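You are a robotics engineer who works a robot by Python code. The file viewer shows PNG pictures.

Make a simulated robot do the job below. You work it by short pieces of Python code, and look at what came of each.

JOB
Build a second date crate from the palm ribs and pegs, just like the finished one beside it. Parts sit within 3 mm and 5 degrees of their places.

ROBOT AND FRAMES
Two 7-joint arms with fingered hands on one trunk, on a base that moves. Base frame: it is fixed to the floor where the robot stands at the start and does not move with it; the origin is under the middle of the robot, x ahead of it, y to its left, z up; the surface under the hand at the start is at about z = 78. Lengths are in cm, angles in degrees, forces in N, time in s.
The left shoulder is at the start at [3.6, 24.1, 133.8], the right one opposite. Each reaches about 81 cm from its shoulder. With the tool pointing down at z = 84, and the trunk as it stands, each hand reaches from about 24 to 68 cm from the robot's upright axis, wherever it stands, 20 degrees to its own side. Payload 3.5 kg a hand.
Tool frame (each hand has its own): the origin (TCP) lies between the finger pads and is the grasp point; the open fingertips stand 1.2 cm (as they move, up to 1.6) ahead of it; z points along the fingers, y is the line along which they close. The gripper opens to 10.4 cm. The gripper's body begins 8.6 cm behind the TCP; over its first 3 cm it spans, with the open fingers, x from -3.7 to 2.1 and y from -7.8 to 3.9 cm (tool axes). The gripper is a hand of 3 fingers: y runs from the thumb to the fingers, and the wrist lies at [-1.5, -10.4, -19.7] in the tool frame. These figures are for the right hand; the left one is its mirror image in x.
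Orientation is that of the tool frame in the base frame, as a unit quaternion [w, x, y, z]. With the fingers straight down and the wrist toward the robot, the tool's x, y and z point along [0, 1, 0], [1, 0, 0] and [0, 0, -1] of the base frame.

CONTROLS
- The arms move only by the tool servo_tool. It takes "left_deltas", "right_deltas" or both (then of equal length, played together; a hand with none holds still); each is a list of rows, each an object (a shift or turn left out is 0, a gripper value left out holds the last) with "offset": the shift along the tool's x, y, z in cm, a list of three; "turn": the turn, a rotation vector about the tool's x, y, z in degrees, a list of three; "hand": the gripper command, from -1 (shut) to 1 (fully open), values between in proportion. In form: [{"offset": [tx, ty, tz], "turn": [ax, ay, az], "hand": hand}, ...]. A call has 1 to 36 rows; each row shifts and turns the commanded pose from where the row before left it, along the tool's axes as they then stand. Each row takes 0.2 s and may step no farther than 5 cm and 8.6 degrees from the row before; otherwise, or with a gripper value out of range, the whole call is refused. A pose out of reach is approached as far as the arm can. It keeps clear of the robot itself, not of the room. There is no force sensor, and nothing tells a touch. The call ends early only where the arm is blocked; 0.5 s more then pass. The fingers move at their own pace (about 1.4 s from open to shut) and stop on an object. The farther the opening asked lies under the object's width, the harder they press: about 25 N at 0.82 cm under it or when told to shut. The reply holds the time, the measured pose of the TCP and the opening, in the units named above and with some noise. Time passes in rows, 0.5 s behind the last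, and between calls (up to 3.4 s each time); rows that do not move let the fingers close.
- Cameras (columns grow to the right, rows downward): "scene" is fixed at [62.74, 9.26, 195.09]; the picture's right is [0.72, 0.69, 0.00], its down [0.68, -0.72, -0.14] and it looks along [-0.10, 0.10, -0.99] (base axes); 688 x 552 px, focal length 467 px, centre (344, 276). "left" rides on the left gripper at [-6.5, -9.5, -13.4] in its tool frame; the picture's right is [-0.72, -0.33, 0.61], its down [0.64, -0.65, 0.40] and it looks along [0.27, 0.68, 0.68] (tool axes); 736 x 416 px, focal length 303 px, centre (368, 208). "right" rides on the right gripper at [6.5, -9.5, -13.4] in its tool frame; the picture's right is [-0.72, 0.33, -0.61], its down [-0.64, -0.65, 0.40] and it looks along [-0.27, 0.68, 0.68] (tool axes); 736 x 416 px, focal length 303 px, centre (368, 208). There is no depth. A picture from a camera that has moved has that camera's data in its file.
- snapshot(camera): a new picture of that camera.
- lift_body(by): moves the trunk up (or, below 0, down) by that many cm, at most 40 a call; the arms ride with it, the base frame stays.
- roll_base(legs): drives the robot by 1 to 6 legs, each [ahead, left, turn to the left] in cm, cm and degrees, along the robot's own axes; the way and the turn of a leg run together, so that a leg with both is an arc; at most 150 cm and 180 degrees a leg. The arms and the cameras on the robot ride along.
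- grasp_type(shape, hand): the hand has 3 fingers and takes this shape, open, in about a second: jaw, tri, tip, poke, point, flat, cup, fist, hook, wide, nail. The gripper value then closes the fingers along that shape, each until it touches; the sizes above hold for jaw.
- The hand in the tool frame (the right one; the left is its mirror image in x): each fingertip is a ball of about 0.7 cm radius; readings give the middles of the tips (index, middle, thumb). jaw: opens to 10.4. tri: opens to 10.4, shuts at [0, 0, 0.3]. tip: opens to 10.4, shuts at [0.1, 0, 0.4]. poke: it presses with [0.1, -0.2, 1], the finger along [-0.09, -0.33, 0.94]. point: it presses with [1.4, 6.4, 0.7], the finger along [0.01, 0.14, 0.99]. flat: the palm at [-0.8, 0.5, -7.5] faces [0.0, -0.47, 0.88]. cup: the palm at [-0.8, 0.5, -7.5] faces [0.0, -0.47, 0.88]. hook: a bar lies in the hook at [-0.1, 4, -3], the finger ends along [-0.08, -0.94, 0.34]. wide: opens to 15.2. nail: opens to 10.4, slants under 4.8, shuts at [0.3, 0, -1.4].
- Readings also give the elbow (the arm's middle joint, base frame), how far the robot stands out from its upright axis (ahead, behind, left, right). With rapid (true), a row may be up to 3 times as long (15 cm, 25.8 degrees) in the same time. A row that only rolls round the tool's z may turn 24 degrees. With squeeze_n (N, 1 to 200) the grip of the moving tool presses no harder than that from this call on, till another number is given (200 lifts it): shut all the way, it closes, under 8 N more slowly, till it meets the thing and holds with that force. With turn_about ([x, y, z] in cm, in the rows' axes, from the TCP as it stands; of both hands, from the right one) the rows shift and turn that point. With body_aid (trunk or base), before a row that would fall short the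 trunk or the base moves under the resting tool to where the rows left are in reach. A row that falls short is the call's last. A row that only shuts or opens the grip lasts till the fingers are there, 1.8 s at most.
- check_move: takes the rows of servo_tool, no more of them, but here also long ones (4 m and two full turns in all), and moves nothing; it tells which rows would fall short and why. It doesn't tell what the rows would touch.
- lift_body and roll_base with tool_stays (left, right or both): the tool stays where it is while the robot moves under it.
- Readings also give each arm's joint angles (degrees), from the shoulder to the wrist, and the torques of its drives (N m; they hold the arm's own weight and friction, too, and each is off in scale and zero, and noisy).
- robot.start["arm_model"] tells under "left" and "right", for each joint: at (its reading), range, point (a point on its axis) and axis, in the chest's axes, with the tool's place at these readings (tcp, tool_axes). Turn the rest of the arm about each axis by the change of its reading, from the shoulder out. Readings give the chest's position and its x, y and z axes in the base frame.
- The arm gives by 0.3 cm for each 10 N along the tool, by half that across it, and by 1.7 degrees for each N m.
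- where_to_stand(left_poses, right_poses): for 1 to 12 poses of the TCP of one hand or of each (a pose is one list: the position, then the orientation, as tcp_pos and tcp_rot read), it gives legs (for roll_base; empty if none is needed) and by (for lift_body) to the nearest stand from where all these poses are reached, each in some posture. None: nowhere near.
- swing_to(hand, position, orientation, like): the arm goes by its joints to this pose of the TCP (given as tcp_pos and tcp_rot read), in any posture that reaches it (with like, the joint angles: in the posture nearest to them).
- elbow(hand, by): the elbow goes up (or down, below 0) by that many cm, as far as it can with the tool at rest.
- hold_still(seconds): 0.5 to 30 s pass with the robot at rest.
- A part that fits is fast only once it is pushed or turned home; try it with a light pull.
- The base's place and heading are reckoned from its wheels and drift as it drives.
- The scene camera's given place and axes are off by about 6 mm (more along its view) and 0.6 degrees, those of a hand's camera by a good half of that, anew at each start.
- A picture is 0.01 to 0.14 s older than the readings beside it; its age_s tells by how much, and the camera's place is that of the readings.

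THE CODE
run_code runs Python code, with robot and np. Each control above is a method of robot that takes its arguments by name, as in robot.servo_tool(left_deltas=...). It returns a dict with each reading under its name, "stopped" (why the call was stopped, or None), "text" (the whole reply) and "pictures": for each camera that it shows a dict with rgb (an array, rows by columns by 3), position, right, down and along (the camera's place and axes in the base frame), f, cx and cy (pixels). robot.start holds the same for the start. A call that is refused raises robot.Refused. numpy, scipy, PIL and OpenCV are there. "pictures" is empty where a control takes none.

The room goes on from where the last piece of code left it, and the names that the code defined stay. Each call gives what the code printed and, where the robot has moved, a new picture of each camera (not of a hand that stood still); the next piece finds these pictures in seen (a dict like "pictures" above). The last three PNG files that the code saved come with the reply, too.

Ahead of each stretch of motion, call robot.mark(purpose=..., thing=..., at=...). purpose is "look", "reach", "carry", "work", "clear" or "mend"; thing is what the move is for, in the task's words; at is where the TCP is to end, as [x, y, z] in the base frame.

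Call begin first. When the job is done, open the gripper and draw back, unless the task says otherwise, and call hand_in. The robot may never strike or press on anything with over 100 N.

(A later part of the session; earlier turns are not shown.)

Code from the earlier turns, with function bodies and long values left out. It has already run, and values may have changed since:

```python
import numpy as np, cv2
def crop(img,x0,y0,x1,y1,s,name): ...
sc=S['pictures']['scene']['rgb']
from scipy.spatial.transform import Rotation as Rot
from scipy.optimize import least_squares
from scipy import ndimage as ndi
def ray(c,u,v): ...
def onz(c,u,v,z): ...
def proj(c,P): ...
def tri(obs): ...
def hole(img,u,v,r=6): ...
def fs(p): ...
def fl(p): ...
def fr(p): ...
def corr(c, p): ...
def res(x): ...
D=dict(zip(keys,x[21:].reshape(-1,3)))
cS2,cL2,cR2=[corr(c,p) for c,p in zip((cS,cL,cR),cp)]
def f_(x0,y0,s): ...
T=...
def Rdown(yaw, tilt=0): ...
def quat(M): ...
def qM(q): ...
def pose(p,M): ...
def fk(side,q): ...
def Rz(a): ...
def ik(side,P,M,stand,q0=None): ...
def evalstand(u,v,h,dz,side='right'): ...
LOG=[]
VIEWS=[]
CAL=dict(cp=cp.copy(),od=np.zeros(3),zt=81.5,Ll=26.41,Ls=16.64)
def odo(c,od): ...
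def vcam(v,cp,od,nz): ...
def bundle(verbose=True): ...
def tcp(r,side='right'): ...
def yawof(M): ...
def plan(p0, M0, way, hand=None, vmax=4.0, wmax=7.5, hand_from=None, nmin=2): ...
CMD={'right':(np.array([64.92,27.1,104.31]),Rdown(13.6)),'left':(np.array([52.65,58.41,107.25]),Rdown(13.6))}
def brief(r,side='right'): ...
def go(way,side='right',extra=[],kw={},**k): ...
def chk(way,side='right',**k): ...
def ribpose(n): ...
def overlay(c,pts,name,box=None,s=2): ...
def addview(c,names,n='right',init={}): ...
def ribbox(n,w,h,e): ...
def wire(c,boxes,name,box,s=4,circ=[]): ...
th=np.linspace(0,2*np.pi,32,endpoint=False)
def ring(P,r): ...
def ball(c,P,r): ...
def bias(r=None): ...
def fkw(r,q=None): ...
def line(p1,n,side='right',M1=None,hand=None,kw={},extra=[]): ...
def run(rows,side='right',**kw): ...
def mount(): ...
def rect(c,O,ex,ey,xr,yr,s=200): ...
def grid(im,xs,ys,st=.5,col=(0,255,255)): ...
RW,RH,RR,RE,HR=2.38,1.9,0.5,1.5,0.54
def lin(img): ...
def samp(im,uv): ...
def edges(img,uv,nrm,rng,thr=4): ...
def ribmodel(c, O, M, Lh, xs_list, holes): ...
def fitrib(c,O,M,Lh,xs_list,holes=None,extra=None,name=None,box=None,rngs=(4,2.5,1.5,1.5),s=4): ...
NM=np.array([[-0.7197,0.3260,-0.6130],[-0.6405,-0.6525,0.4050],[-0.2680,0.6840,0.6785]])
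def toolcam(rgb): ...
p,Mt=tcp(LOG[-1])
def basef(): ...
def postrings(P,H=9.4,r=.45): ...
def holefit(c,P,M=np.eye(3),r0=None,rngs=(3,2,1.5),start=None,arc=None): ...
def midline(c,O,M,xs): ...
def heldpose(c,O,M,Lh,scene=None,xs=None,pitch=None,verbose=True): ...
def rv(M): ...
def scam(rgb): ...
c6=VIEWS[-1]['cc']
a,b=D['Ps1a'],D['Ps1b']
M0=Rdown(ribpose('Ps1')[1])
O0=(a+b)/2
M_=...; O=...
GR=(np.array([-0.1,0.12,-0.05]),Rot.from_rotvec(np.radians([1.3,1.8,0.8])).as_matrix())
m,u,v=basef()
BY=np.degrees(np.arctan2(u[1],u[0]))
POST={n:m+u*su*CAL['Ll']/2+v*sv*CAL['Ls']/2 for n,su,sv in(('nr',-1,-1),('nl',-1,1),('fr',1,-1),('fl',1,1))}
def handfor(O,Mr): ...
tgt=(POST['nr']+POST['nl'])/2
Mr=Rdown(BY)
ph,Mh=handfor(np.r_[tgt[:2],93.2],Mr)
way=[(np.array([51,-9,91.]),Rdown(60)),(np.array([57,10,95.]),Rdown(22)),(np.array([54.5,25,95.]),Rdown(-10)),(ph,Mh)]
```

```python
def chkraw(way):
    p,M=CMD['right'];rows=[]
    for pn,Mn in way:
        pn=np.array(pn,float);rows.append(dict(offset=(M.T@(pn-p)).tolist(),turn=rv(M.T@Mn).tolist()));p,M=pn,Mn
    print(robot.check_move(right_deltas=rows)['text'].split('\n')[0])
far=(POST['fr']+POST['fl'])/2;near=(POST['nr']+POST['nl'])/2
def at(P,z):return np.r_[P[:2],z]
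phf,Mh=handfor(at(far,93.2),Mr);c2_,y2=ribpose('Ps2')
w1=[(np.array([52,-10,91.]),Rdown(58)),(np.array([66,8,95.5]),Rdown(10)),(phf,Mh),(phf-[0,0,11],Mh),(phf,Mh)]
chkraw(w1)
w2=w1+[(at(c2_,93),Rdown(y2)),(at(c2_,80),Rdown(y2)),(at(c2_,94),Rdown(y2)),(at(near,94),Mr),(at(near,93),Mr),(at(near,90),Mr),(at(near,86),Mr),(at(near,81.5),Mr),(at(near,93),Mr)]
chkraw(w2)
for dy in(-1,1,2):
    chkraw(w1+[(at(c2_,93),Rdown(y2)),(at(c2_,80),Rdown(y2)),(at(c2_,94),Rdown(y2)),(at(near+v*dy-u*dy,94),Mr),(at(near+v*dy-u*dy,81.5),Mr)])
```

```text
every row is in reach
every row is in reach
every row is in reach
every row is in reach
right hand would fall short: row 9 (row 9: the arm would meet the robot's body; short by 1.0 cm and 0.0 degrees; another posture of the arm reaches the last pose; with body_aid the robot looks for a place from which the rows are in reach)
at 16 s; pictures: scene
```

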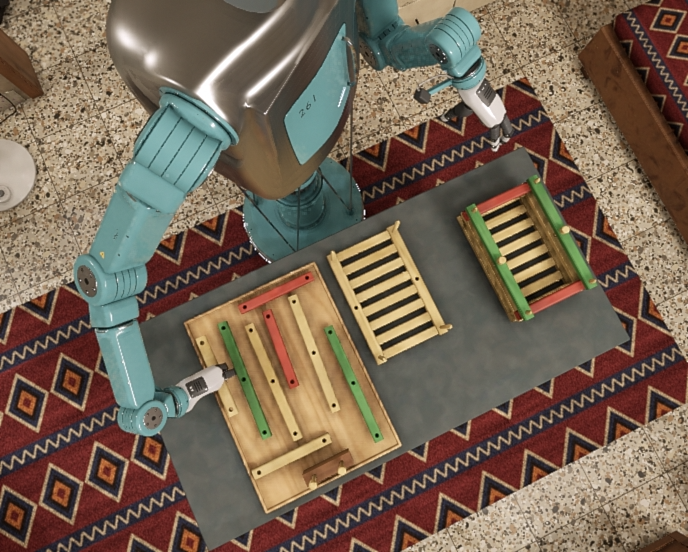

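```python
robot.mark(purpose="carry",thing="first plain short palm rib onto the far posts",at=[float(a) for a in at(far,82)])
way=[(np.array([52,-10,91.]),Rdown(58)),(np.array([65,7,95.5]),Rdown(14)),(phf+[-2,-2.5,1.8],Rz(5)@Mh),(phf,Mh)]
r=go(way,vmax=3.4,extra=[{}])
```

```text
18 rows
t 20.3 stopped None tcp [75.3  21.79 93.15] yaw -19.93 z-axis [ 0.01  -0.039 -0.999] | meas-cmd [-0.079  0.005  0.006] [-0.103  0.001  0.312]
  gap 1.87 tips [[0.61, 1.66, 0.42], [-1.06, 1.61, 0.3], [-0.01, -1.64, 0.13]] q [22.1, 12.1, -17.2, 92.7, -12.8, -83.7, 48.1] tau [9.62, 1.73, 2.02, 5.86, -0.35, 0.51, 0.03] elbow [41.06, 11.07, 106.81] chest [20.13, 36.37, 133.89]
at 20 s; pictures: scene, right
```

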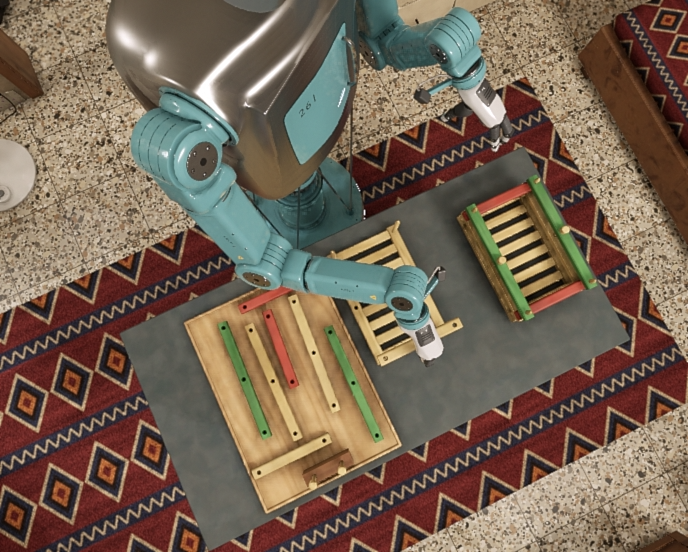

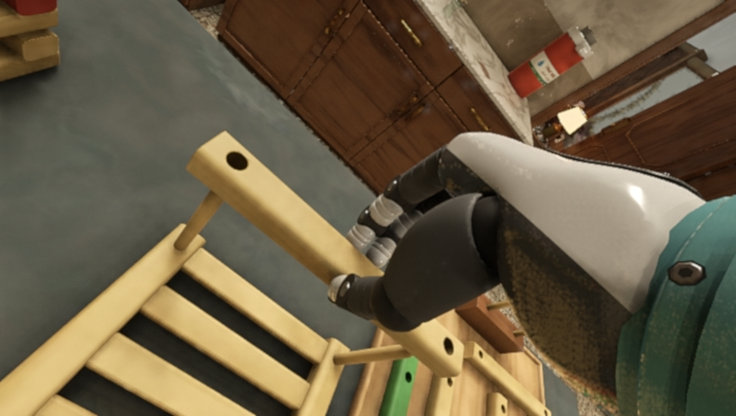

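```python
PR=0.47
def postobs(c,P,hs,foot=True,rng=3):
    d=P-c['position'];d[2]=0;d/=np.linalg.norm(d);n=np.cross([0,0,1],d)
    A=P+np.outer(hs,[0,0,1]);u0=proj(c,A);t=proj(c,A+[0,0,.01])-u0;t/=np.linalg.norm(t,axis=1)[:,None];nr=np.c_[t[:,1],-t[:,0]]
    E1,o1=edges(c['rgb'],proj(c,A+PR*n),nr,rng);E2,o2=edges(c['rgb'],proj(c,A-PR*n),nr,rng)
    w=np.abs(((E1-E2)*nr).sum(1))/np.abs(((proj(c,A+PR*n)-proj(c,A-PR*n))*nr).sum(1))
    ok=o1&o2&(np.abs(w-1)<.2)
    out=dict(A=A[ok],mid=((E1+E2)/2)[ok],nr=nr[ok],r=np.median(w[ok])*PR if ok.any() else np.nan,E=np.vstack([E1[ok],E2[ok]]),P=P)
    if foot:
        a=np.radians(np.linspace(-45,45,7));F=P+PR*(-np.outer(np.cos(a),d)+np.outer(np.sin(a),n));uf=proj(c,F)
        tt=np.gradient(uf,axis=0);tt/=np.linalg.norm(tt,axis=1)[:,None];nf=np.c_[tt[:,1],-tt[:,0]]
        E,o=edges(c['rgb'],uf,nf,rng,thr=2);out.update(F=F[o],Ef=E[o],nf=nf[o]);out['E']=np.vstack([out['E'],E[o]])
    return out
def camfit(c0,posts,pts={},prior=(.1,.12)):
    # c0: calibrated camera from the readings; refine against the base
    x=np.zeros(6)
    for rng in(4,2.5,2):
        c=corr(c0,x);ob=[postobs(c,POST[n].copy(),np.array(hs),ft,rng) for n,hs,ft in posts]
        def f(x):
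            c=corr(c0,x);r=[x[:3]/prior[0],x[3:]/prior[1]]
            for o in ob:
                if len(o['A']):r.append(((proj(c,o['A'])-o['mid'])*o['nr']).sum(1)/.3/np.sqrt(max(1,len(o['A'])/2)))
                if 'F' in o and len(o['F']):r.append(((proj(c,o['F'])-o['Ef'])*o['nf']).sum(1)/.7/np.sqrt(len(o['F'])))
            for k,uv in pts.items():r.append((proj(c,D[k])-uv)/.3)
            return np.concatenate(r)
        x=least_squares(f,x,loss='soft_l1').x
    c=corr(c0,x);print('  cam nz',x,'post r',[round(o['r'],3) for o in ob],'n',[len(o['A']) for o in ob])
    for o in ob:print('   lat',np.round(((proj(c,o['A'])-o['mid'])*o['nr']).sum(1),1),'foot',np.round(((proj(c,o['F'])-o['Ef'])*o['nf']).sum(1),1) if 'F' in o else '')
    return c,ob
def handcam(V,r=None):
    # mean of the picture's own pose and the TCP reading, then the calibration
    p,M=tcp(r or LOG[-1]);Mc=np.stack([V['right'],V['down'],V['along']],1)
    Mm=Rot.from_matrix([Mc,M@NM.T]).mean().as_matrix();d=dict(V);d['position']=(V['position']+p+M@np.array([6.52,-9.49,-13.38]))/2;d['right'],d['down'],d['along']=Mm.T
    return corr(d,CAL['cp'][2])
def report(O,M_,Lh,names):
    out=[]
    for hx,n in zip((Lh/2,-Lh/2),names):
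        top=O+M_[:,0]*hx;bot=top+M_[:,2]*RH;e=bot-POST[n];et=top-POST[n];out.append(e)
        print(f'  {n}: bottom off u,v = {e@u:.3f} {e@v:.3f}  top {et@u:.3f} {et@v:.3f}  bottom z {bot[2]:.2f}')
    return out
V7=seen['right'];p,Mt=tcp(LOG[-1])
c0=handcam(V7)
pts={'G2b':holefit(c0,D['G2b'],start=hole(V7['rgb'],408,377,7))[0]};print(pts['G2b']-proj(c0,D['G2b']))
c7,ob=camfit(c0,[('fl',np.linspace(1.8,6,8),True),('fr',np.linspace(2,7,8),True)],pts)
O,M_=heldpose(c7,p+Mt@GR[0],Mt@GR[1],CAL['Ls'],(scam(seen['scene']['rgb']),(1,1)));print(Mt.T@(O-p),rv(Mt.T@M_),rv(Mr.T@M_))
report(O,M_,CAL['Ls'],('fl','fr'))
rs=sum([postrings(POST[n],9.95) for n in('fl','fr')],[])
wire(c7,[],'a.png',(150,120,490,400),4,rs+[ring(O+M_[:,0]*hx,HR) for hx in(8.5,-8.5)])
wire(scam(seen['scene']['rgb']),[],'b.png',(365,300,475,380),10,[ring(at(POST[n],O[2]),HR) for n in('fl','fr')])
```

```text
[-22.343  98.954]
  cam nz [-0.025 -0.055 -0.411  0.396  0.058 -0.05 ] post r [np.float64(0.489), np.float64(0.492)] n [8, 8]
   lat [-0.  -0.1 -0.1  0.3  0.1 -0.1 -0.  -0.1] foot [0.1 0.3 0.4 0.5 0.4 0.4 0.4]
   lat [ 0.9 -0.2  0.1  0.  -0.9 -0.5  1.1 -0.3] foot [1.8 2.  2.  1.9 1.7 1.7 1.3]
  res [ 0.12  0.08  0.   -0.16 -0.02 -0.23 -0.2  -0.69 -0.  ] nmid 14 sd [0.01 0.02 0.03 1.28 0.24 0.19]
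[ 0.137  0.044 -0.116] [3.512 0.883 1.657] [ 2.152 -1.024  0.592]
  fl: bottom off u,v = -0.144 0.178  top -0.073 0.212  bottom z 91.21
  fr: bottom off u,v = -0.314 0.182  top -0.242 0.216  bottom z 91.52
at 20 s; pictures: a.png, b.png
```

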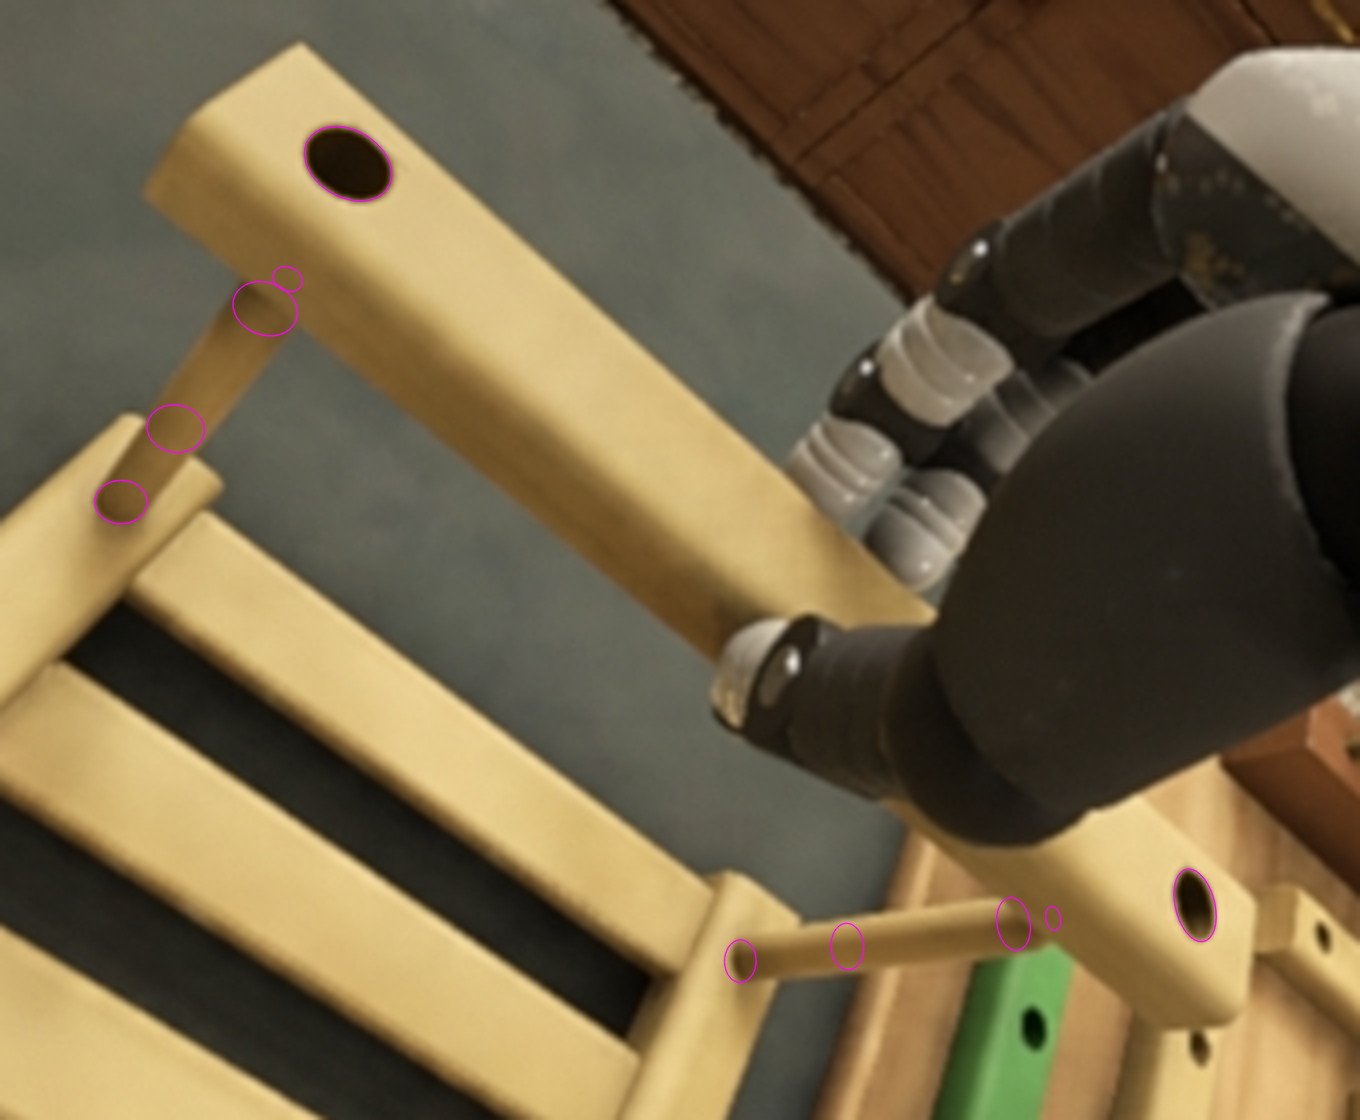

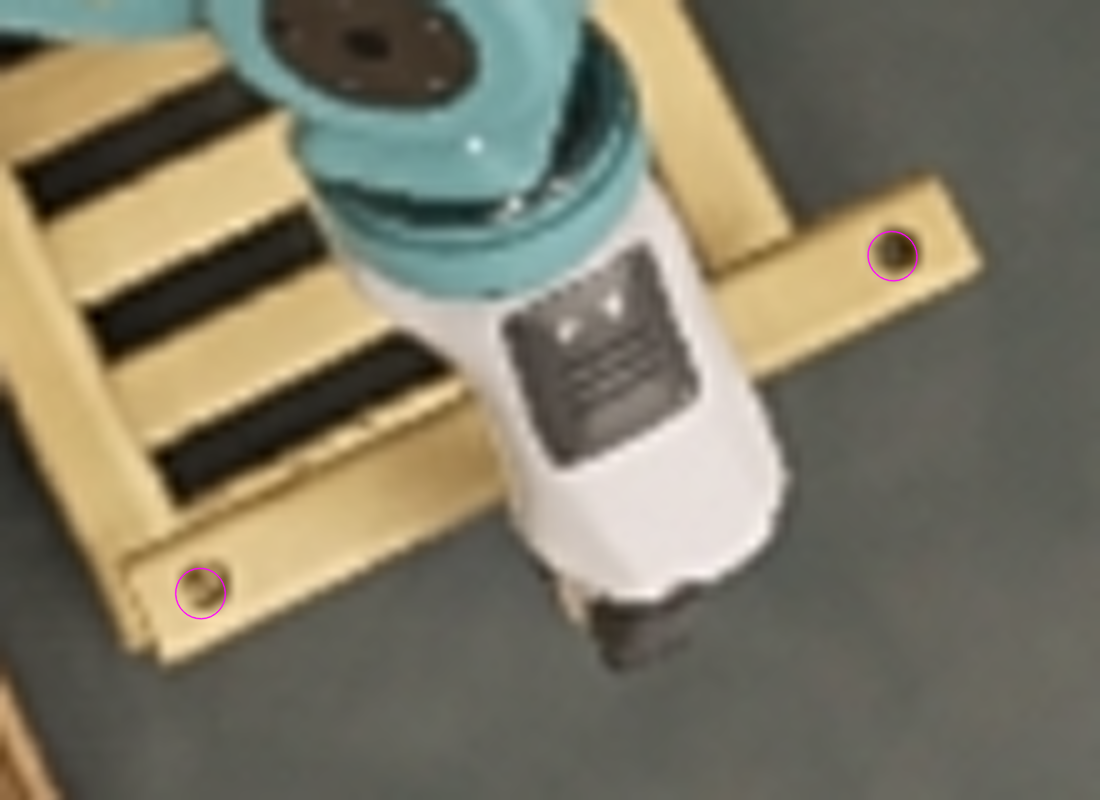

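```python
def scenehole(c,P,start=None):
    # outer edge of the hole: signed radial gradient, robust to what shines through
    g=c['rgb'].astype(np.float32).max(2);c0=proj(c,P);r=466.6*HR/((P-c['position'])@c['along']);x=c0.copy() if start is None else np.array(start,float)
    nr=np.c_[np.cos(th),np.sin(th)];best=None
    for du in np.arange(-3,3.1,.25):
        for dv in np.arange(-3,3.1,.25):
            q=x+[du,dv];s=(samp(g,(q+nr*(r+1))[None])-samp(g,(q+nr*(r-.8))[None])).ravel();s=np.sqrt(np.clip(s,0,None)).mean()
            if best is None or s>best[0]:best=(s,q)
    x=best[1]
    for it in range(2):
        t=np.arange(r-1.2,r+1.6,.1);I=samp(g,x+t[None,:,None]*nr[:,None,:]);G=ndi.gaussian_filter1d(I,2,axis=1,order=1,mode='nearest');k=G.argmax(1);w=np.sqrt(np.clip(G.max(1),0,None)/G.max())
        s=least_squares(lambda y:w*(nr@y[:2]+y[2]-t[k])/.15,[0,0,r],loss='cauchy').x;x=x+s[:2]
    return x
def heldpose(c,O,M,Lh,scene=None,xs=None,verbose=True,rollbias=1.5,prior=None):
    hs=[]
    for hx in(Lh/2,-Lh/2):
        uv=proj(c,O+M[:,0]*hx)
        if uv[0]>730 or uv[1]>408:hs.append(None);continue
        st=hole(c['rgb'],*uv,int(303*.55/((O+M[:,0]*hx-c['position'])@c['along'])*1.9+2))
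        hs.append(holefit(c,O+M[:,0]*hx,M,start=st)[0])
    ss=[None,None]
    if scene is not None:
        for i,hx in enumerate((Lh/2,-Lh/2)):
            if scene[1][i]:ss[i]=scenehole(scene[0],O+M[:,0]*hx)
    xs=np.linspace(Lh/2-5,Lh/2+.7,14) if xs is None else xs
    M=M@Rot.from_rotvec([np.radians(rollbias),0,0]).as_matrix()
    for it in range(3):
        E1,E2,n1,n2,ok=midline(c,O,M,xs)
        def f(x):
            M2=M@Rot.from_rotvec(np.radians(x[3:])).as_matrix();O2=O+M@x[:3];r=[x/[3,3,3,10,10,10]]
            for i,hx in enumerate((Lh/2,-Lh/2)):
                if hs[i] is not None:r.append((proj(c,O2+M2[:,0]*hx)-hs[i])/.2)
                if ss[i] is not None:r.append((proj(scene[0],O2+M2[:,0]*hx)-ss[i])/.2)
            u,_=ribmodel(c,O2,M2,Lh,[xs,xs],[]);n=len(xs)
            dd=(((u[:n]-E1)*n1).sum(1)+((u[n:]-E2)*n2).sum(1))[ok]/2
            if ok.sum()>3:r.append([np.median(dd)/.3])
            return np.concatenate(r)
        so=least_squares(f,np.zeros(6));x=so.x;O=O+M@x[:3];M=M@Rot.from_rotvec(np.radians(x[3:])).as_matrix()
    if verbose:print('  res',np.round(so.fun[6:]*.2,2),'nmid',ok.sum(),'hand px',hs,'scene px',ss)
    return O,M@Rot.from_rotvec([-np.radians(rollbias),0,0]).as_matrix()
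print([np.round(scenehole(scam(sc),D[k])-VIEWS[0]['obs'][k],2) for k in('G2a','G2b','Pl2a','Bm1','Bm2','R1a')])
pts={k:holefit(c0,D[k],start=hole(V7['rgb'],*uv,6),rngs=(1.5,1.5))[0] for k,uv in(('G2m',(408,377)),('Pl2b',(450,381)),('Ps2b',(481,354)))};print({k:pts[k]-proj(c0,D[k]) for k in pts})
c7,ob=camfit(c0,[('fl',np.linspace(1.8,6,8),True),('fr',np.linspace(2,7,8),True)],pts)
O,M_=heldpose(c7,p+Mt@GR[0],Mt@GR[1],CAL['Ls'],(scam(seen['scene']['rgb']),(1,1)));print(Mt.T@(O-p),rv(Mt.T@M_),rv(Mr.T@M_))
report(O,M_,CAL['Ls'],('fl','fr'))
```

```text
[array([-0.05, -0.09]), array([0.02, 0.04]), array([-0.02,  0.08]), array([-0.16,  0.09]), array([-0.02,  0.11]), array([ 0.06, -0.02])]
{'G2m': array([1.627, 0.037]), 'Pl2b': array([1.392, 0.042]), 'Ps2b': array([ 1.01 , -0.221])}
  cam nz [-0.145 -0.113 -0.16  -0.006 -0.018  0.131] post r [np.float64(0.484), np.float64(0.498)] n [8, 8]
   lat [-0.  -0.1 -0.   0.4  0.1  0.1 -0.1  0.1] foot [-0.3 -0.2 -0.2  0.  -0.1 -0.1 -0.1]
   lat [ 1.5  0.2  0.1  0.2 -0.1 -0.2 -0.1 -0.6] foot [-0.3 -0.1 -0.  -0.1 -0.1 -0.2 -0.3]
  res [ 0.06  0.04 -0.04 -0.06 -0.01 -0.18 -0.26 -0.48  0.  ] nmid 14 hand px [array([236.842, 160.459]), array([448.243, 345.814])] scene px [array([454.177, 324.662]), array([385.142, 358.017])]
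[0.129 0.069 0.104] [1.861 1.354 1.669] [ 0.506 -0.538  0.571]
  fl: bottom off u,v = -0.060 0.181  top -0.043 0.198  bottom z 91.06
  fr: bottom off u,v = -0.228 0.182  top -0.211 0.200  bottom z 91.22
at 20 s; pictures: none, as the robot has not moved
```

```python
VIEWS.append(dict(n='right',c=V7,g=1,obs=pts))
def correct(O,M_,Ot,Mt_,gain_rot=(1,1,1)):
    # rigid move of the commanded pose that takes the rib from (O,M_) to (Ot,Mt_)
    w=M_.T@Rot.from_matrix(Mt_@M_.T).as_rotvec()*np.array(gain_rot);Rr=Rot.from_rotvec(M_@w).as_matrix()
    p,M=CMD['right'];return Rr@(p-O)+Ot,Rr@M
p1,M1=correct(O,M_,at(far,92.4),Mr,(.6,1,1));print(p1-CMD['right'][0])
rows=line(p1,3,M1=M1)+[{}]+line(p1-[0,0,1.9],7)
r=run(rows)
```

```text
[ 0.047 -0.233 -0.645]
11 rows
t 22.8 stopped None tcp [75.45 21.54 90.61] yaw -19.93 z-axis [ 0.017 -0.032 -0.999] | meas-cmd [ 0.023 -0.013  0.011] [-0.076  0.074 -0.247]
  gap 1.8 tips [[0.61, 1.66, 0.42], [-1.23, 1.54, 0.32], [-0.05, -1.72, 0.29]] q [20.8, 12.9, -18.1, 89.3, -12.7, -78.9, 50.6] tau [9.63, 1.01, 1.71, 5.25, -0.5, 0.41, 0.12] elbow [40.75, 10.68, 106.52] chest [20.13, 36.38, 133.91]
at 23 s; pictures: scene, right
```

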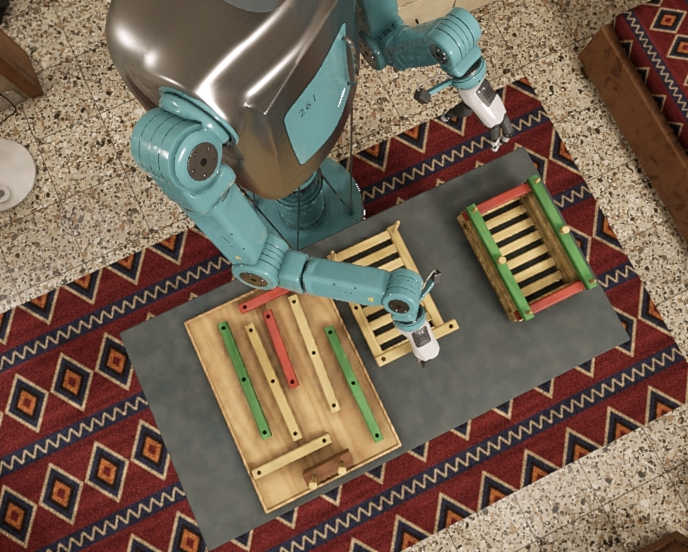

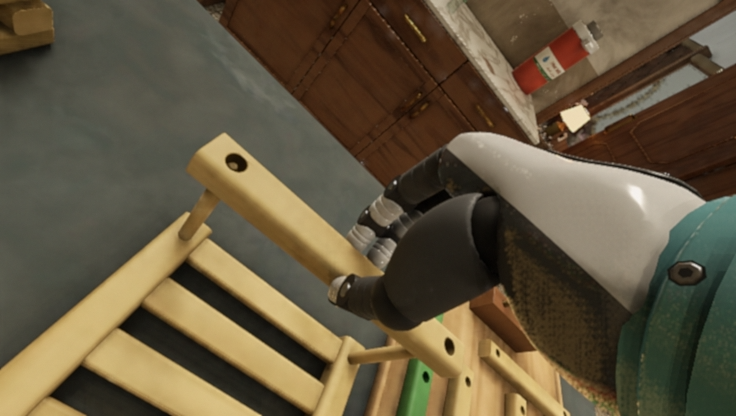

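```python
r=run(line(CMD['right'][0]-[0,0,4],8))
```

```text
8 rows
t 24.8 stopped None tcp [75.51 21.51 86.68] yaw -19.93 z-axis [ 0.018 -0.029 -0.999] | meas-cmd [ 0.083 -0.043  0.081] [ 0.084  0.046 -0.245]
  gap 1.8 tips [[0.61, 1.66, 0.42], [-1.23, 1.54, 0.32], [-0.05, -1.72, 0.29]] q [20.0, 11.9, -18.6, 82.2, -14.5, -71.7, 53.2] tau [9.38, 0.65, 1.35, 5.1, -0.51, 0.45, 0.13] elbow [40.0, 10.85, 106.38] chest [20.12, 36.38, 133.91]
at 25 s; pictures: scene, right
```

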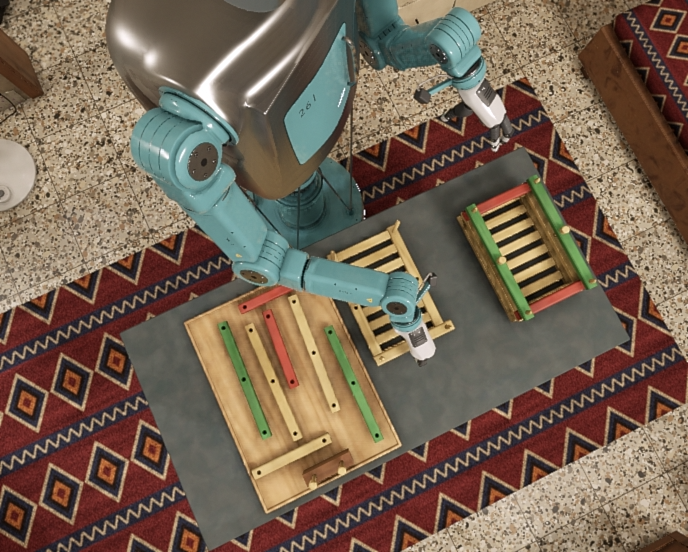

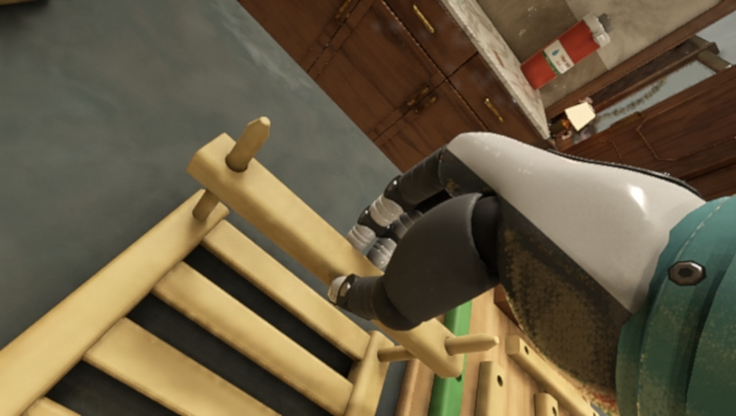

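```python
def shift(img,box,ref=sc):
    x0,y0,x1,y1=box;a=cv2.cvtColor(ref[y0:y1,x0:x1],cv2.COLOR_RGB2GRAY).astype(np.float32);b=cv2.cvtColor(img[y0:y1,x0:x1],cv2.COLOR_RGB2GRAY).astype(np.float32)
    cc,W=cv2.findTransformECC(a,b,np.eye(2,3,dtype=np.float32),cv2.MOTION_TRANSLATION,(3,50,1e-5),None,1);return W[:,2],round(cc,2)
print(shift(seen['scene']['rgb'],(375,215,410,250)))
r=run(line(CMD['right'][0]-[0,0,3.6],6)+line(CMD['right'][0]-[0,0,1.1],3))
```

```text
(array([0.017, 0.063], dtype=float32), 0.99)
9 rows
t 26.8 stopped None tcp [75.31 21.61 81.99] yaw -19.93 z-axis [ 0.019 -0.031 -0.999] | meas-cmd [-0.117  0.057  0.091] [-0.01  -0.02  -0.245]
  gap 1.8 tips [[0.61, 1.66, 0.42], [-1.23, 1.54, 0.32], [-0.05, -1.72, 0.29]] q [21.1, 12.2, -22.4, 71.9, -15.4, -63.5, 59.3] tau [9.04, 0.21, 1.43, 4.18, -0.31, 0.33, 0.14] elbow [40.39, 11.08, 106.14] chest [20.1, 36.38, 133.9]
at 27 s; pictures: scene, right
```

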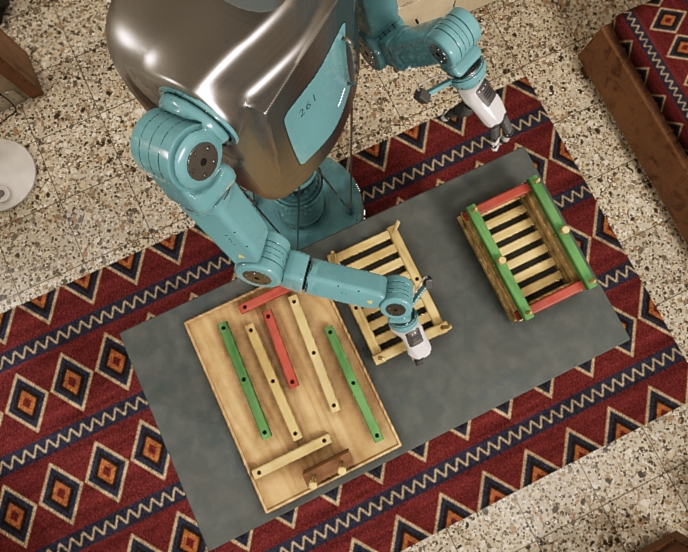

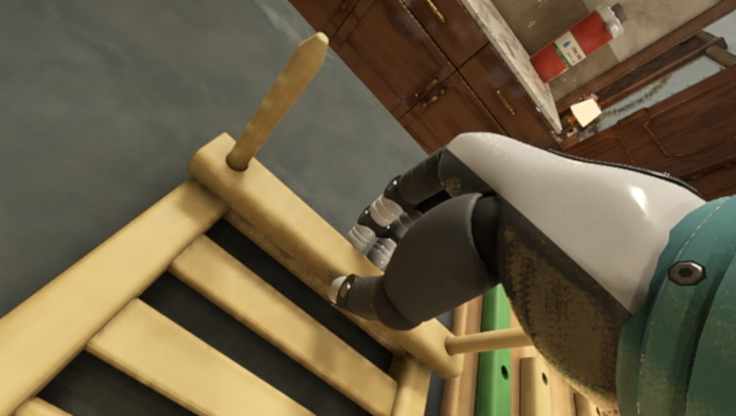

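```python
V8=seen['right']
bundle();c2_,y2=ribpose('Ps2');print(c2_,y2)
p=CMD['right'][0]
robot.mark(purpose="clear",thing="first plain short palm rib",at=[float(a) for a in p+[0,0,2.5]])
r=run([dict(hand=-0.2)]+line(p+[0,0,2.5],3))
robot.mark(purpose="reach",thing="second plain short palm rib",at=[float(a) for a in c2_])
r=go([(p+[-.3,-1,10.5],Rdown(-21)),(np.array([73.5,8,94.5]),Rdown(-21)),(at(c2_,92)-u*.5+v*3,Rdown(y2)),(at(c2_,89)-u*.5,Rdown(y2))],vmax=3.4)
```

```text
[[ 0.176  0.059 -1.222 -0.164  0.425 -0.033]
 [-0.165  0.518  0.263 -0.184 -0.154  0.022]
 [ 0.25   0.119 -0.094  0.125  0.029 -0.088]] 
sd right [0.19  0.15  0.172 0.102 0.094 0.108] od [-0.059  0.716 -0.248] zt,Ll,Ls [80.666 26.963 16.986] [0.254 0.066 0.042]
scene 22 nz [-0. -0. -0.  0.  0. -0.] worst R2a 0.12
left 19 nz [-0.009  0.012  0.012 -0.026 -0.042  0.003] worst Pl2m 0.15
right 20 nz [ 0.018  0.007 -0.01  -0.079 -0.007 -0.027] worst G1b 0.21
right 3 nz [ 0.005  0.019  0.021  0.02  -0.017 -0.078] worst Bm2 0.1
left 1 nz [ 0.005 -0.001 -0.005  0.006  0.024 -0.001] worst Bm2 0.01
right 10 nz [ 0.023  0.048  0.    -0.015  0.043  0.017] worst Ps1a 0.21
right 7 nz [ 0.    -0.027  0.005  0.069  0.015  0.039] worst G1a 0.1
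right 5 nz [-0.023 -0.032 -0.016  0.012 -0.049  0.015] worst R2a 0.26
right 3 nz [-0.017 -0.009 -0.003  0.005  0.019  0.02 ] worst Ps2b 0.14
[ 72.847 -17.717  80.664] -21.30659703362339
4 rows
t 29.0 stopped None tcp [75.23 21.46 84.49] yaw -19.93 z-axis [ 0.019 -0.031 -0.999] | meas-cmd [-0.197 -0.093  0.091] [-0.01  -0.02  -0.245]
  gap 4.12 tips [[0.57, 2.79, 0.36], [-1.09, 2.75, 0.32], [-0.06, -2.92, 0.27]] q [20.9, 13.9, -23.0, 77.8, -13.3, -68.5, 58.1] tau [9.73, 1.57, 2.01, 5.0, -0.36, 0.23, 0.02] elbow [40.78, 10.09, 106.6] chest [20.11, 36.39, 133.86]
17 rows
t 32.8 stopped None tcp [ 72.27 -17.54  88.97] yaw -21.19 z-axis [-0.001 -0.003 -1.   ] | meas-cmd [-0.11  -0.003 -0.03 ] [-0.159  0.03   0.117]
  gap 4.12 tips [[0.57, 2.79, 0.36], [-1.09, 2.75, 0.32], [-0.06, -2.92, 0.27]] q [1.9, 47.5, 12.6, 67.8, 38.4, -47.0, 13.6] tau [4.99, 11.54, 4.44, 4.3, -0.1, 0.61, 0.12] elbow [35.71, -7.77, 113.63] chest [20.12, 36.38, 133.93]
at 33 s; pictures: scene, right
```

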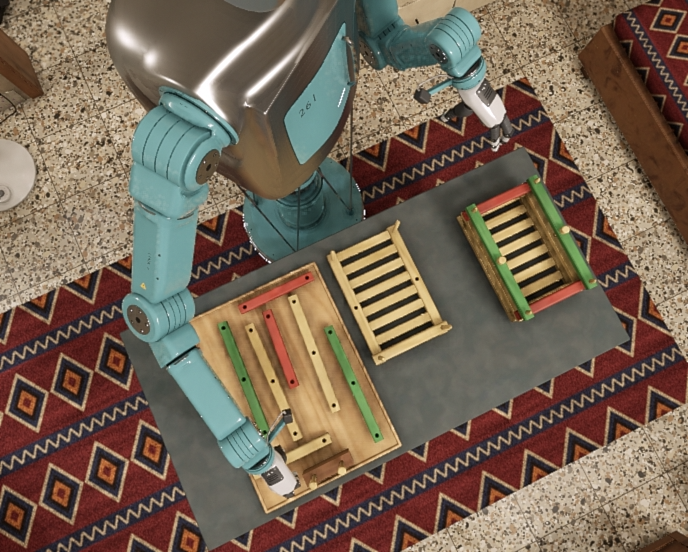

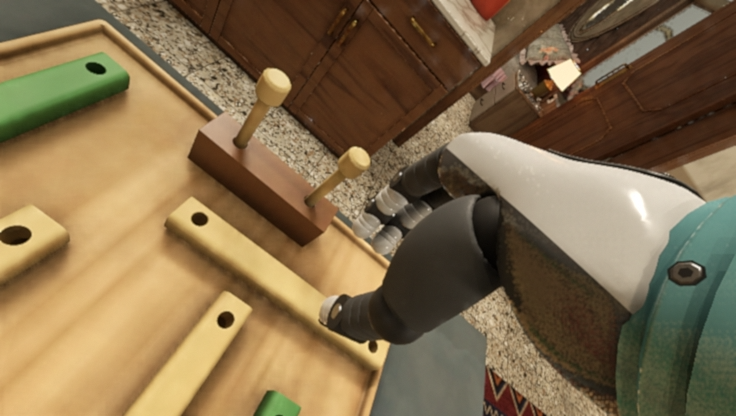

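```python
def addview(V,names,init={}):
    cc=handcam(V);obs={};sig={}
    for k in names:
        uv=proj(cc,D[k]);rad=303*.55/((D[k]-cc['position'])@cc['along'])
        st=hole(V['rgb'],*init.get(k,uv),r=int(max(4,rad*1.7+1)))
        h=holefit(cc,D[k],start=st,rngs=(2,1.5))[0] if rad>4.5 else st
        obs[k]=h;sig[k]=max(.2,rad*.04);print(k,np.round(h-uv,1),end='; ')
    print();VIEWS.append(dict(n='right',c=V,g=1,obs=obs,sig=sig))
V9=seen['right'];addview(V9,['Ps2a','Ps2b','Pl1b','Pl2b','G2b'],dict(Ps2a=(373,346)));bundle();c9=VIEWS[-1]['cc']
def basecheck():
    im=seen['scene']['rgb'];print('base px shift',[np.round(hole(im,*VIEWS[0]['obs'][k],4)-VIEWS[0]['obs'][k],2) for k in('Bm1','Bm2')])
basecheck()
c2_,y2=ribpose('Ps2');M2=Rdown(y2);print(c2_,y2,CAL['zt'])
cS3,cL3,cR3=[VIEWS[i]['cc'] for i in range(3)]
TT={k:[({id(cS2):cS3,id(cL2):cL3,id(cR2):cR3}[id(c)],uv) for c,uv in o] for k,o in T.items()}
for k,uv in(('peg1 top',(277,80)),('peg2 top',(358,158)),('block low c1',(189,156)),('block low c2',(304,245)),('block top c2',(325,230))):
    P,e=tri(TT[k]+[(c9,uv)]);print(k,P,e,(P-c2_)@M2)
print('Pl1b',(D['Pl1b']-c2_)@M2,'G1b',(D['G1b']-c2_)@M2)
crop(V9['rgb'],180,50,400,260,5,'a.png')
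```

```text
Ps2a [  0.3 -10.7]; Ps2b [1.3 0.4]; Pl1b [ 1.4 -0.1]; Pl2b [3.4 0.1]; G2b [2.4 1.1]; 
[[ 0.215 -0.193 -1.351 -0.193  0.419 -0.073]
 [-0.175  0.737  0.211 -0.203 -0.158  0.004]
 [ 0.093  0.185 -0.194  0.129  0.004 -0.127]] 
sd right [0.157 0.116 0.162 0.079 0.081 0.083] od [-0.103  0.525 -0.211] zt,Ll,Ls [80.518 27.031 17.026] [0.239 0.048 0.031]
scene 22 nz [ 0. -0.  0. -0.  0. -0.] worst Ps2a 0.32
left 19 nz [-0.009  0.013  0.01  -0.024 -0.039 -0.003] worst Pl2m 0.15
right 20 nz [ 0.028  0.003 -0.015 -0.074  0.027 -0.029] worst G1b 0.21
right 3 nz [ 0.007  0.017  0.028  0.043 -0.002 -0.101] worst Bm2 0.12
left 1 nz [ 0.005  0.    -0.005  0.002  0.022  0.003] worst Bm2 0.01
right 10 nz [0.011 0.058 0.012 0.002 0.008 0.013] worst Ps1a 0.25
right 7 nz [-0.016 -0.014  0.025  0.076 -0.017  0.032] worst G1b 0.17
right 5 nz [-0.036 -0.022 -0.014  0.005 -0.074 -0.001] worst R2a 0.21
right 3 nz [ 0.003 -0.009  0.002  0.005  0.042  0.007] worst Ps2b 0.11
right 5 nz [ 0.003 -0.021 -0.045 -0.042  0.013  0.056] worst Ps2a 8.49
base px shift [array([-0.14, -0.02]), array([0.01, 0.19])]
[ 72.822 -17.796  80.512] -20.93355006928985 80.51779365303526
peg1 top [ 81.938 -10.259  89.705] [array([-0.4,  0.5]), array([-0. ,  0.3]), array([-0.5,  0.3]), array([-0.6, -1.5])] [10.297  5.822 -9.193]
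peg2 top [ 79.502 -16.766  89.641] [array([-0.1,  0.6]), array([-0.1, -0.3]), array([ 0.4, -1.7])] [ 3.349  5.871 -9.13 ]
block low c1 [81.671 -7.612 78.602] [array([-0.4, -0.2]), array([-0.2,  0.3]), array([0.1, 0.3])] [12.674  4.626  1.91 ]
block low c2 [ 77.46  -18.718  78.56 ] [array([ 0.1, -0.7]), array([0. , 0.3]), array([-1.3, -0.3])] [0.796 4.661 1.951]
block top c2 [ 77.362 -18.682  82.517] [array([-0.3, -0. ]), array([0.3, 0.1]), array([-0.6,  0.4])] [ 0.794  4.556 -2.006]
Pl1b [ 2.925 -4.485 -0.012] G1b [-3.56  -7.914 -0.01 ]
at 33 s; pictures: a.png
```

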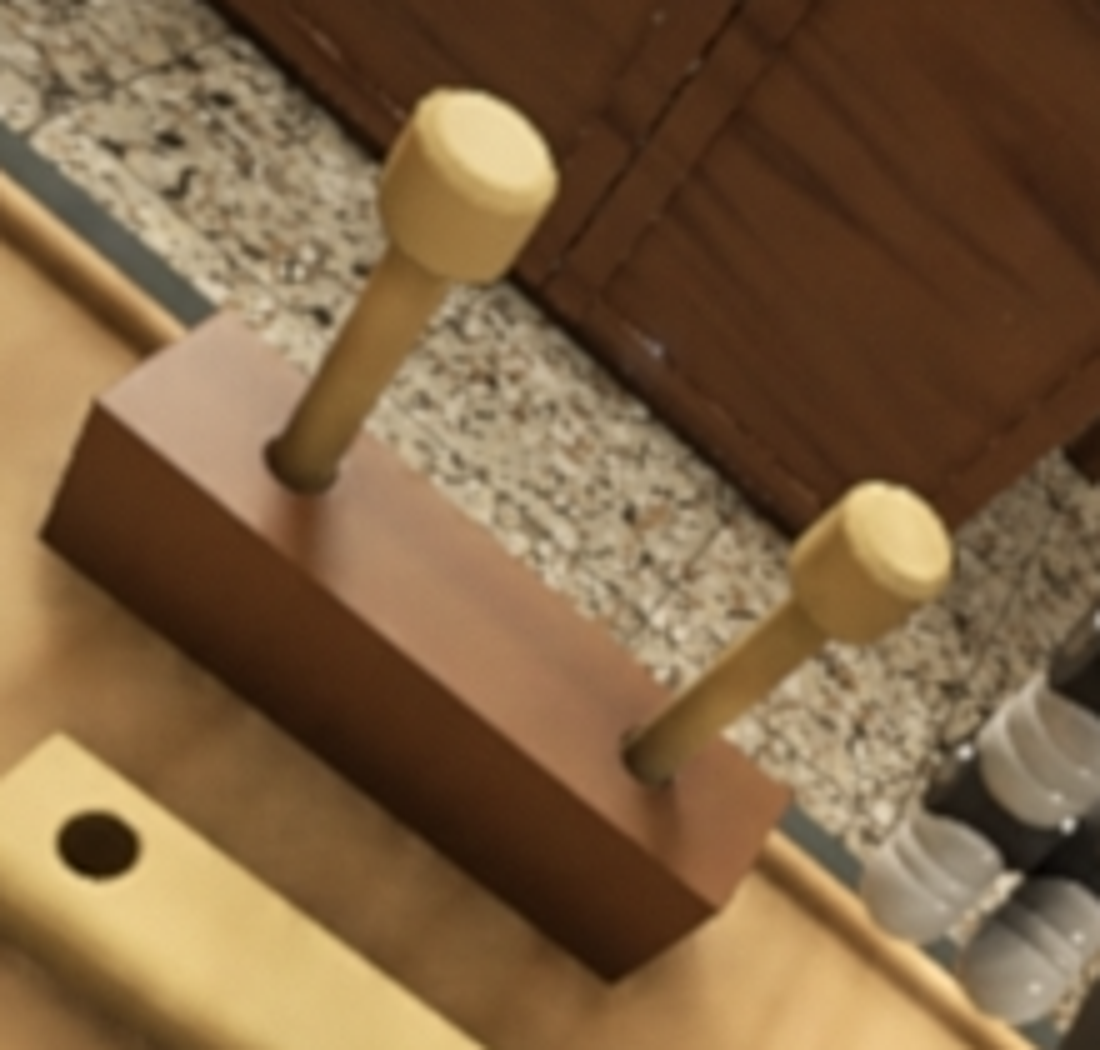

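```python
del VIEWS[-1]['obs']['Ps2a'];bundle();c9=VIEWS[-1]['cc'];zt=CAL['zt']
c2_,y2=ribpose('Ps2');M2=Rdown(y2);print(c2_,y2,zt)
tc=toolcam(V9['rgb'])
crop(V9['rgb'],340,130,480,270,8,'a.png')
def onx(c,uv,x):
    d=ray(c,*uv);return c['position']+d*(x-c['position'][0])/d[0]
for uv in((371,203),(397,178),(415,160),(440,147)):print(uv,onx(tc,uv,1.4))
print(chk([(at(c2_,zt-.6),M2)]))
```

```text
[[ 0.217 -0.056 -1.384 -0.132  0.443 -0.059]
 [-0.208  0.712  0.231 -0.195 -0.167  0.003]
 [ 0.098  0.151 -0.17   0.135  0.013 -0.111]] 
sd right [0.158 0.115 0.162 0.078 0.081 0.083] od [-0.101  0.562 -0.258] zt,Ll,Ls [80.538 27.034 17.03 ] [0.239 0.048 0.031]
scene 22 nz [-0. -0. -0.  0.  0.  0.] worst Ps1a 0.12
left 19 nz [-0.01   0.015  0.011 -0.029 -0.043  0.003] worst Pl2m 0.15
right 20 nz [ 0.031  0.003 -0.016 -0.069  0.009 -0.018] worst G1b 0.21
right 3 nz [ 0.013  0.014  0.022  0.024  0.017 -0.076] worst Bm2 0.09
left 1 nz [ 0.005 -0.002 -0.005  0.008  0.024 -0.003] worst Bm2 0.01
right 10 nz [ 0.013  0.049  0.003 -0.022  0.033  0.029] worst Ps1a 0.2
right 7 nz [-0.009 -0.019  0.018  0.059 -0.001  0.049] worst G1b 0.14
right 5 nz [-0.03  -0.024 -0.014 -0.004 -0.058  0.013] worst R2a 0.25
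right 3 nz [ 0.003 -0.004 -0.003 -0.014  0.052  0.009] worst Ps2b 0.12
right 4 nz [-0.019 -0.01  -0.014  0.039 -0.052 -0.022] worst Ps2b 0.12
[ 72.783 -17.771  80.537] -21.28287345373606 80.53801894657259
(371, 203) [ 1.4    3.616 -0.87 ]
(397, 178) [ 1.4    4.696 -2.853]
(415, 160) [ 1.4    5.511 -4.121]
(440, 147) [ 1.4    4.839 -6.188]
5 every row is in reach
right fingertips at the last pose, as now bent (base frame): [[75.5, -18.3, 79.5], [74.9, -19.9, 79.6], [70.0, -16.8, 79.6]]
None
at 33 s; pictures: scene, a.png
```

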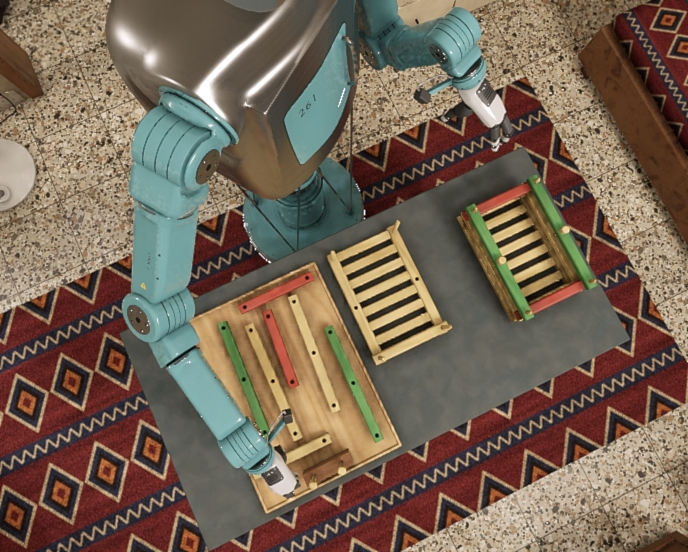

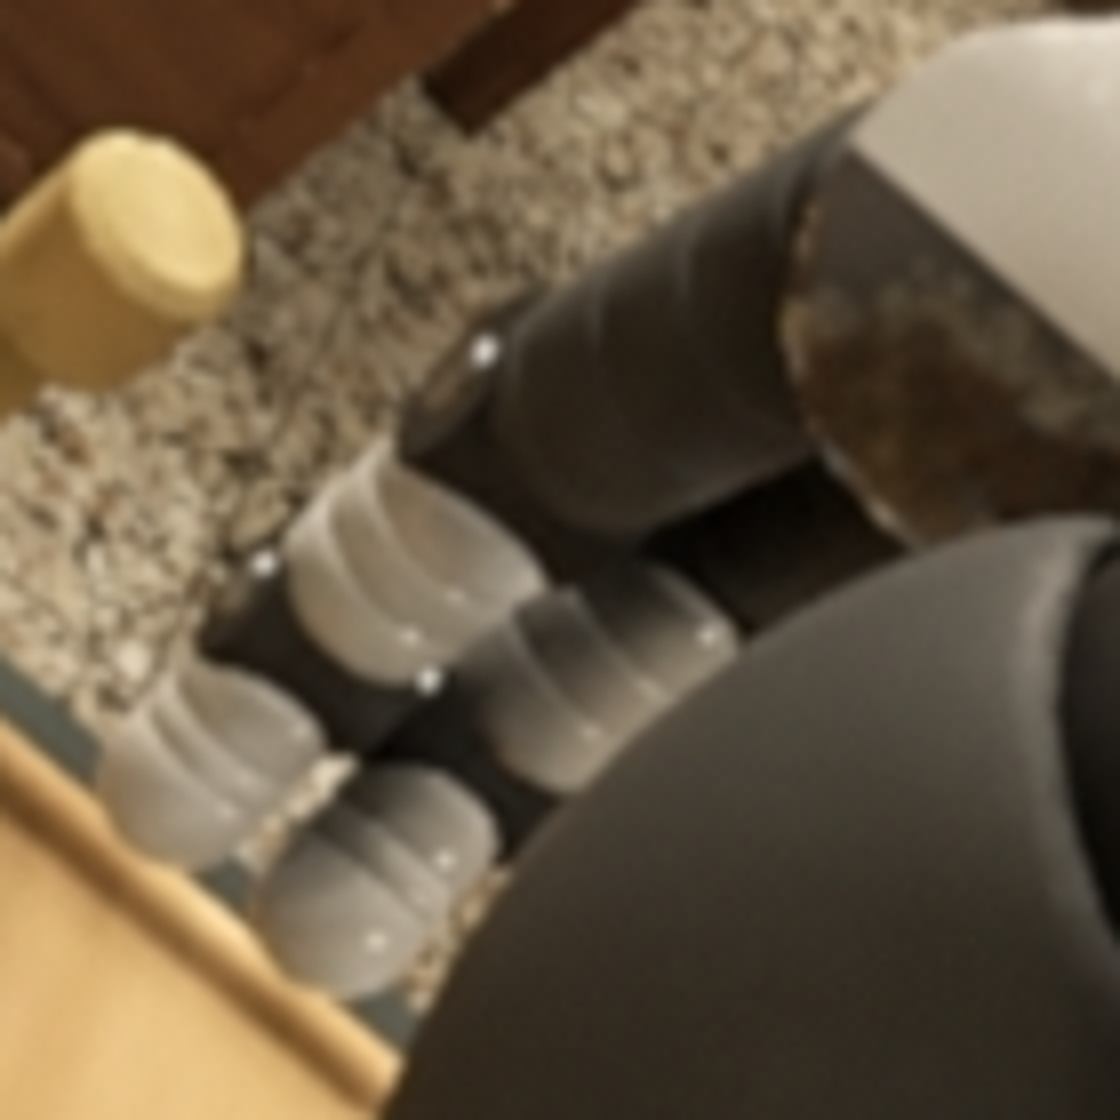

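```python
g=c2_-M2[:,0]*1.1-M2[:,1]*.15
robot.mark(purpose="reach",thing="second plain short palm rib",at=[float(a) for a in at(g,zt-.55)])
b=np.array([-0.08,0,0])
r=run(line(at(g,87.5)-M2[:,1]*.3-b,2,M1=M2,hand=-0.26)+line(at(g,83.5)-M2[:,1]*.1-b,5)+line(at(g,82.4)-b,3))
```

```text
10 rows
t 35.2 stopped None tcp [ 72.28 -18.8   82.37] yaw -21.19 z-axis [-0.001 -0.003 -1.   ] | meas-cmd [-0.044 -0.058 -0.03 ] [-0.159  0.03   0.093]
  gap 3.92 tips [[0.55, 2.68, 0.4], [-1.09, 2.64, 0.31], [-0.04, -2.73, 0.29]] q [11.4, 43.3, 7.1, 47.1, 42.8, -34.5, 0.9] tau [6.45, 10.9, 2.96, 3.83, 0.08, 0.59, 0.08] elbow [38.43, -5.43, 112.89] chest [20.12, 36.38, 133.93]
at 35 s; pictures: scene, right
```

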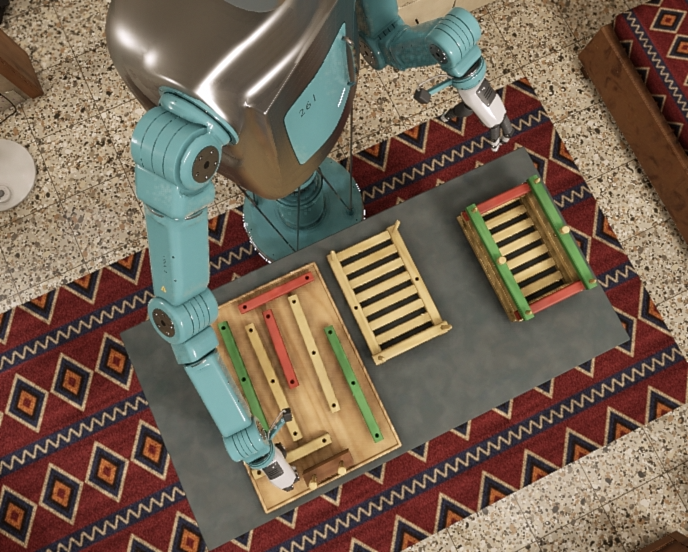

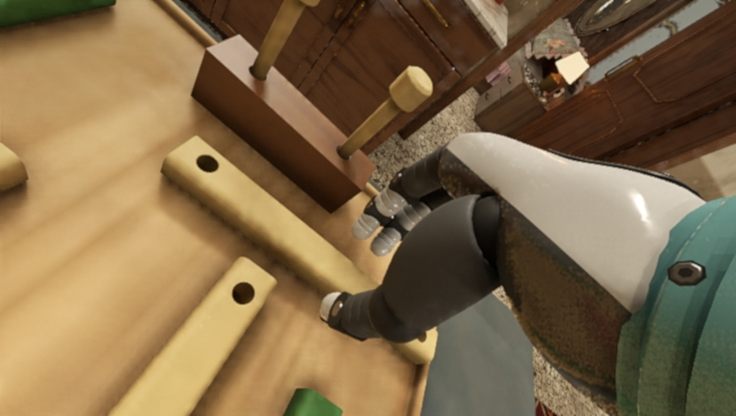

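```python
def pick(g,zg,n=7,lift=3.0):
    r=run(line(at(CMD['right'][0],zg),n))
    b,Bm=bias()
    if abs(b[2])>0.25 or np.linalg.norm(rv(Bm)[:2])>.6:print('TOUCH, not closing');return False
    r=run([dict(hand=-1)])
    return 1.7<r['right_finger_gap']<2.6
ok=pick(g,zt-.55)
if ok:
    Vg=robot.snapshot(camera='right')['pictures']['right'];rg_=LOG[-1]
    robot.mark(purpose="carry",thing="second plain short palm rib onto the near posts",at=[float(a) for a in at(near,82)])
    p=CMD['right'][0];r=run(line(p+[0,0,1.2],2)+line(p+[0,0,4]-M2[:,1]*.3,3))
```

```text
7 rows
t 37.0 stopped None tcp [ 72.3  -18.85  80.03] yaw -21.19 z-axis [-0.001 -0.003 -1.   ] | meas-cmd [-0.024 -0.108  0.042] [-0.159  0.03   0.093]
  gap 3.92 tips [[0.55, 2.68, 0.4], [-1.09, 2.64, 0.31], [-0.04, -2.73, 0.29]] q [16.8, 41.4, 5.3, 36.6, 46.9, -29.4, -7.3] tau [6.18, 10.65, 2.48, 3.93, 0.02, 0.59, 0.14] elbow [40.38, -4.21, 112.8] chest [20.12, 36.38, 133.93]
1 rows
t 38.4 stopped None tcp [ 72.28 -18.85  80.01] yaw -21.19 z-axis [-0.002 -0.004 -1.   ] | meas-cmd [-0.044 -0.108  0.022] [-0.224  0.125  0.093]
  gap 2.2 tips [[0.52, 1.62, 0.37], [-1.03, 1.71, 0.36], [0.02, -1.82, 0.22]] q [16.8, 41.4, 5.3, 36.7, 46.9, -29.4, -7.3] tau [7.01, 10.46, 2.52, 3.76, 0.15, 0.56, 0.1] elbow [40.39, -4.47, 112.68] chest [20.12, 36.37, 133.93]
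5 rows
t 39.9 stopped None tcp [ 72.02 -18.73  84.07] yaw -21.19 z-axis [-0.002 -0.004 -1.   ] | meas-cmd [-0.025 -0.097  0.082] [-0.224  0.125  0.093]
  gap 1.95 tips [[0.52, 1.62, 0.37], [-1.03, 1.71, 0.36], [0.02, -1.82, 0.22]] q [7.3, 44.6, 9.0, 54.2, 41.0, -38.0, 5.6] tau [6.39, 12.17, 3.38, 3.73, 0.17, 0.65, 0.11] elbow [37.23, -6.43, 113.02] chest [20.12, 36.38, 133.93]
at 40 s; pictures: scene, right
```

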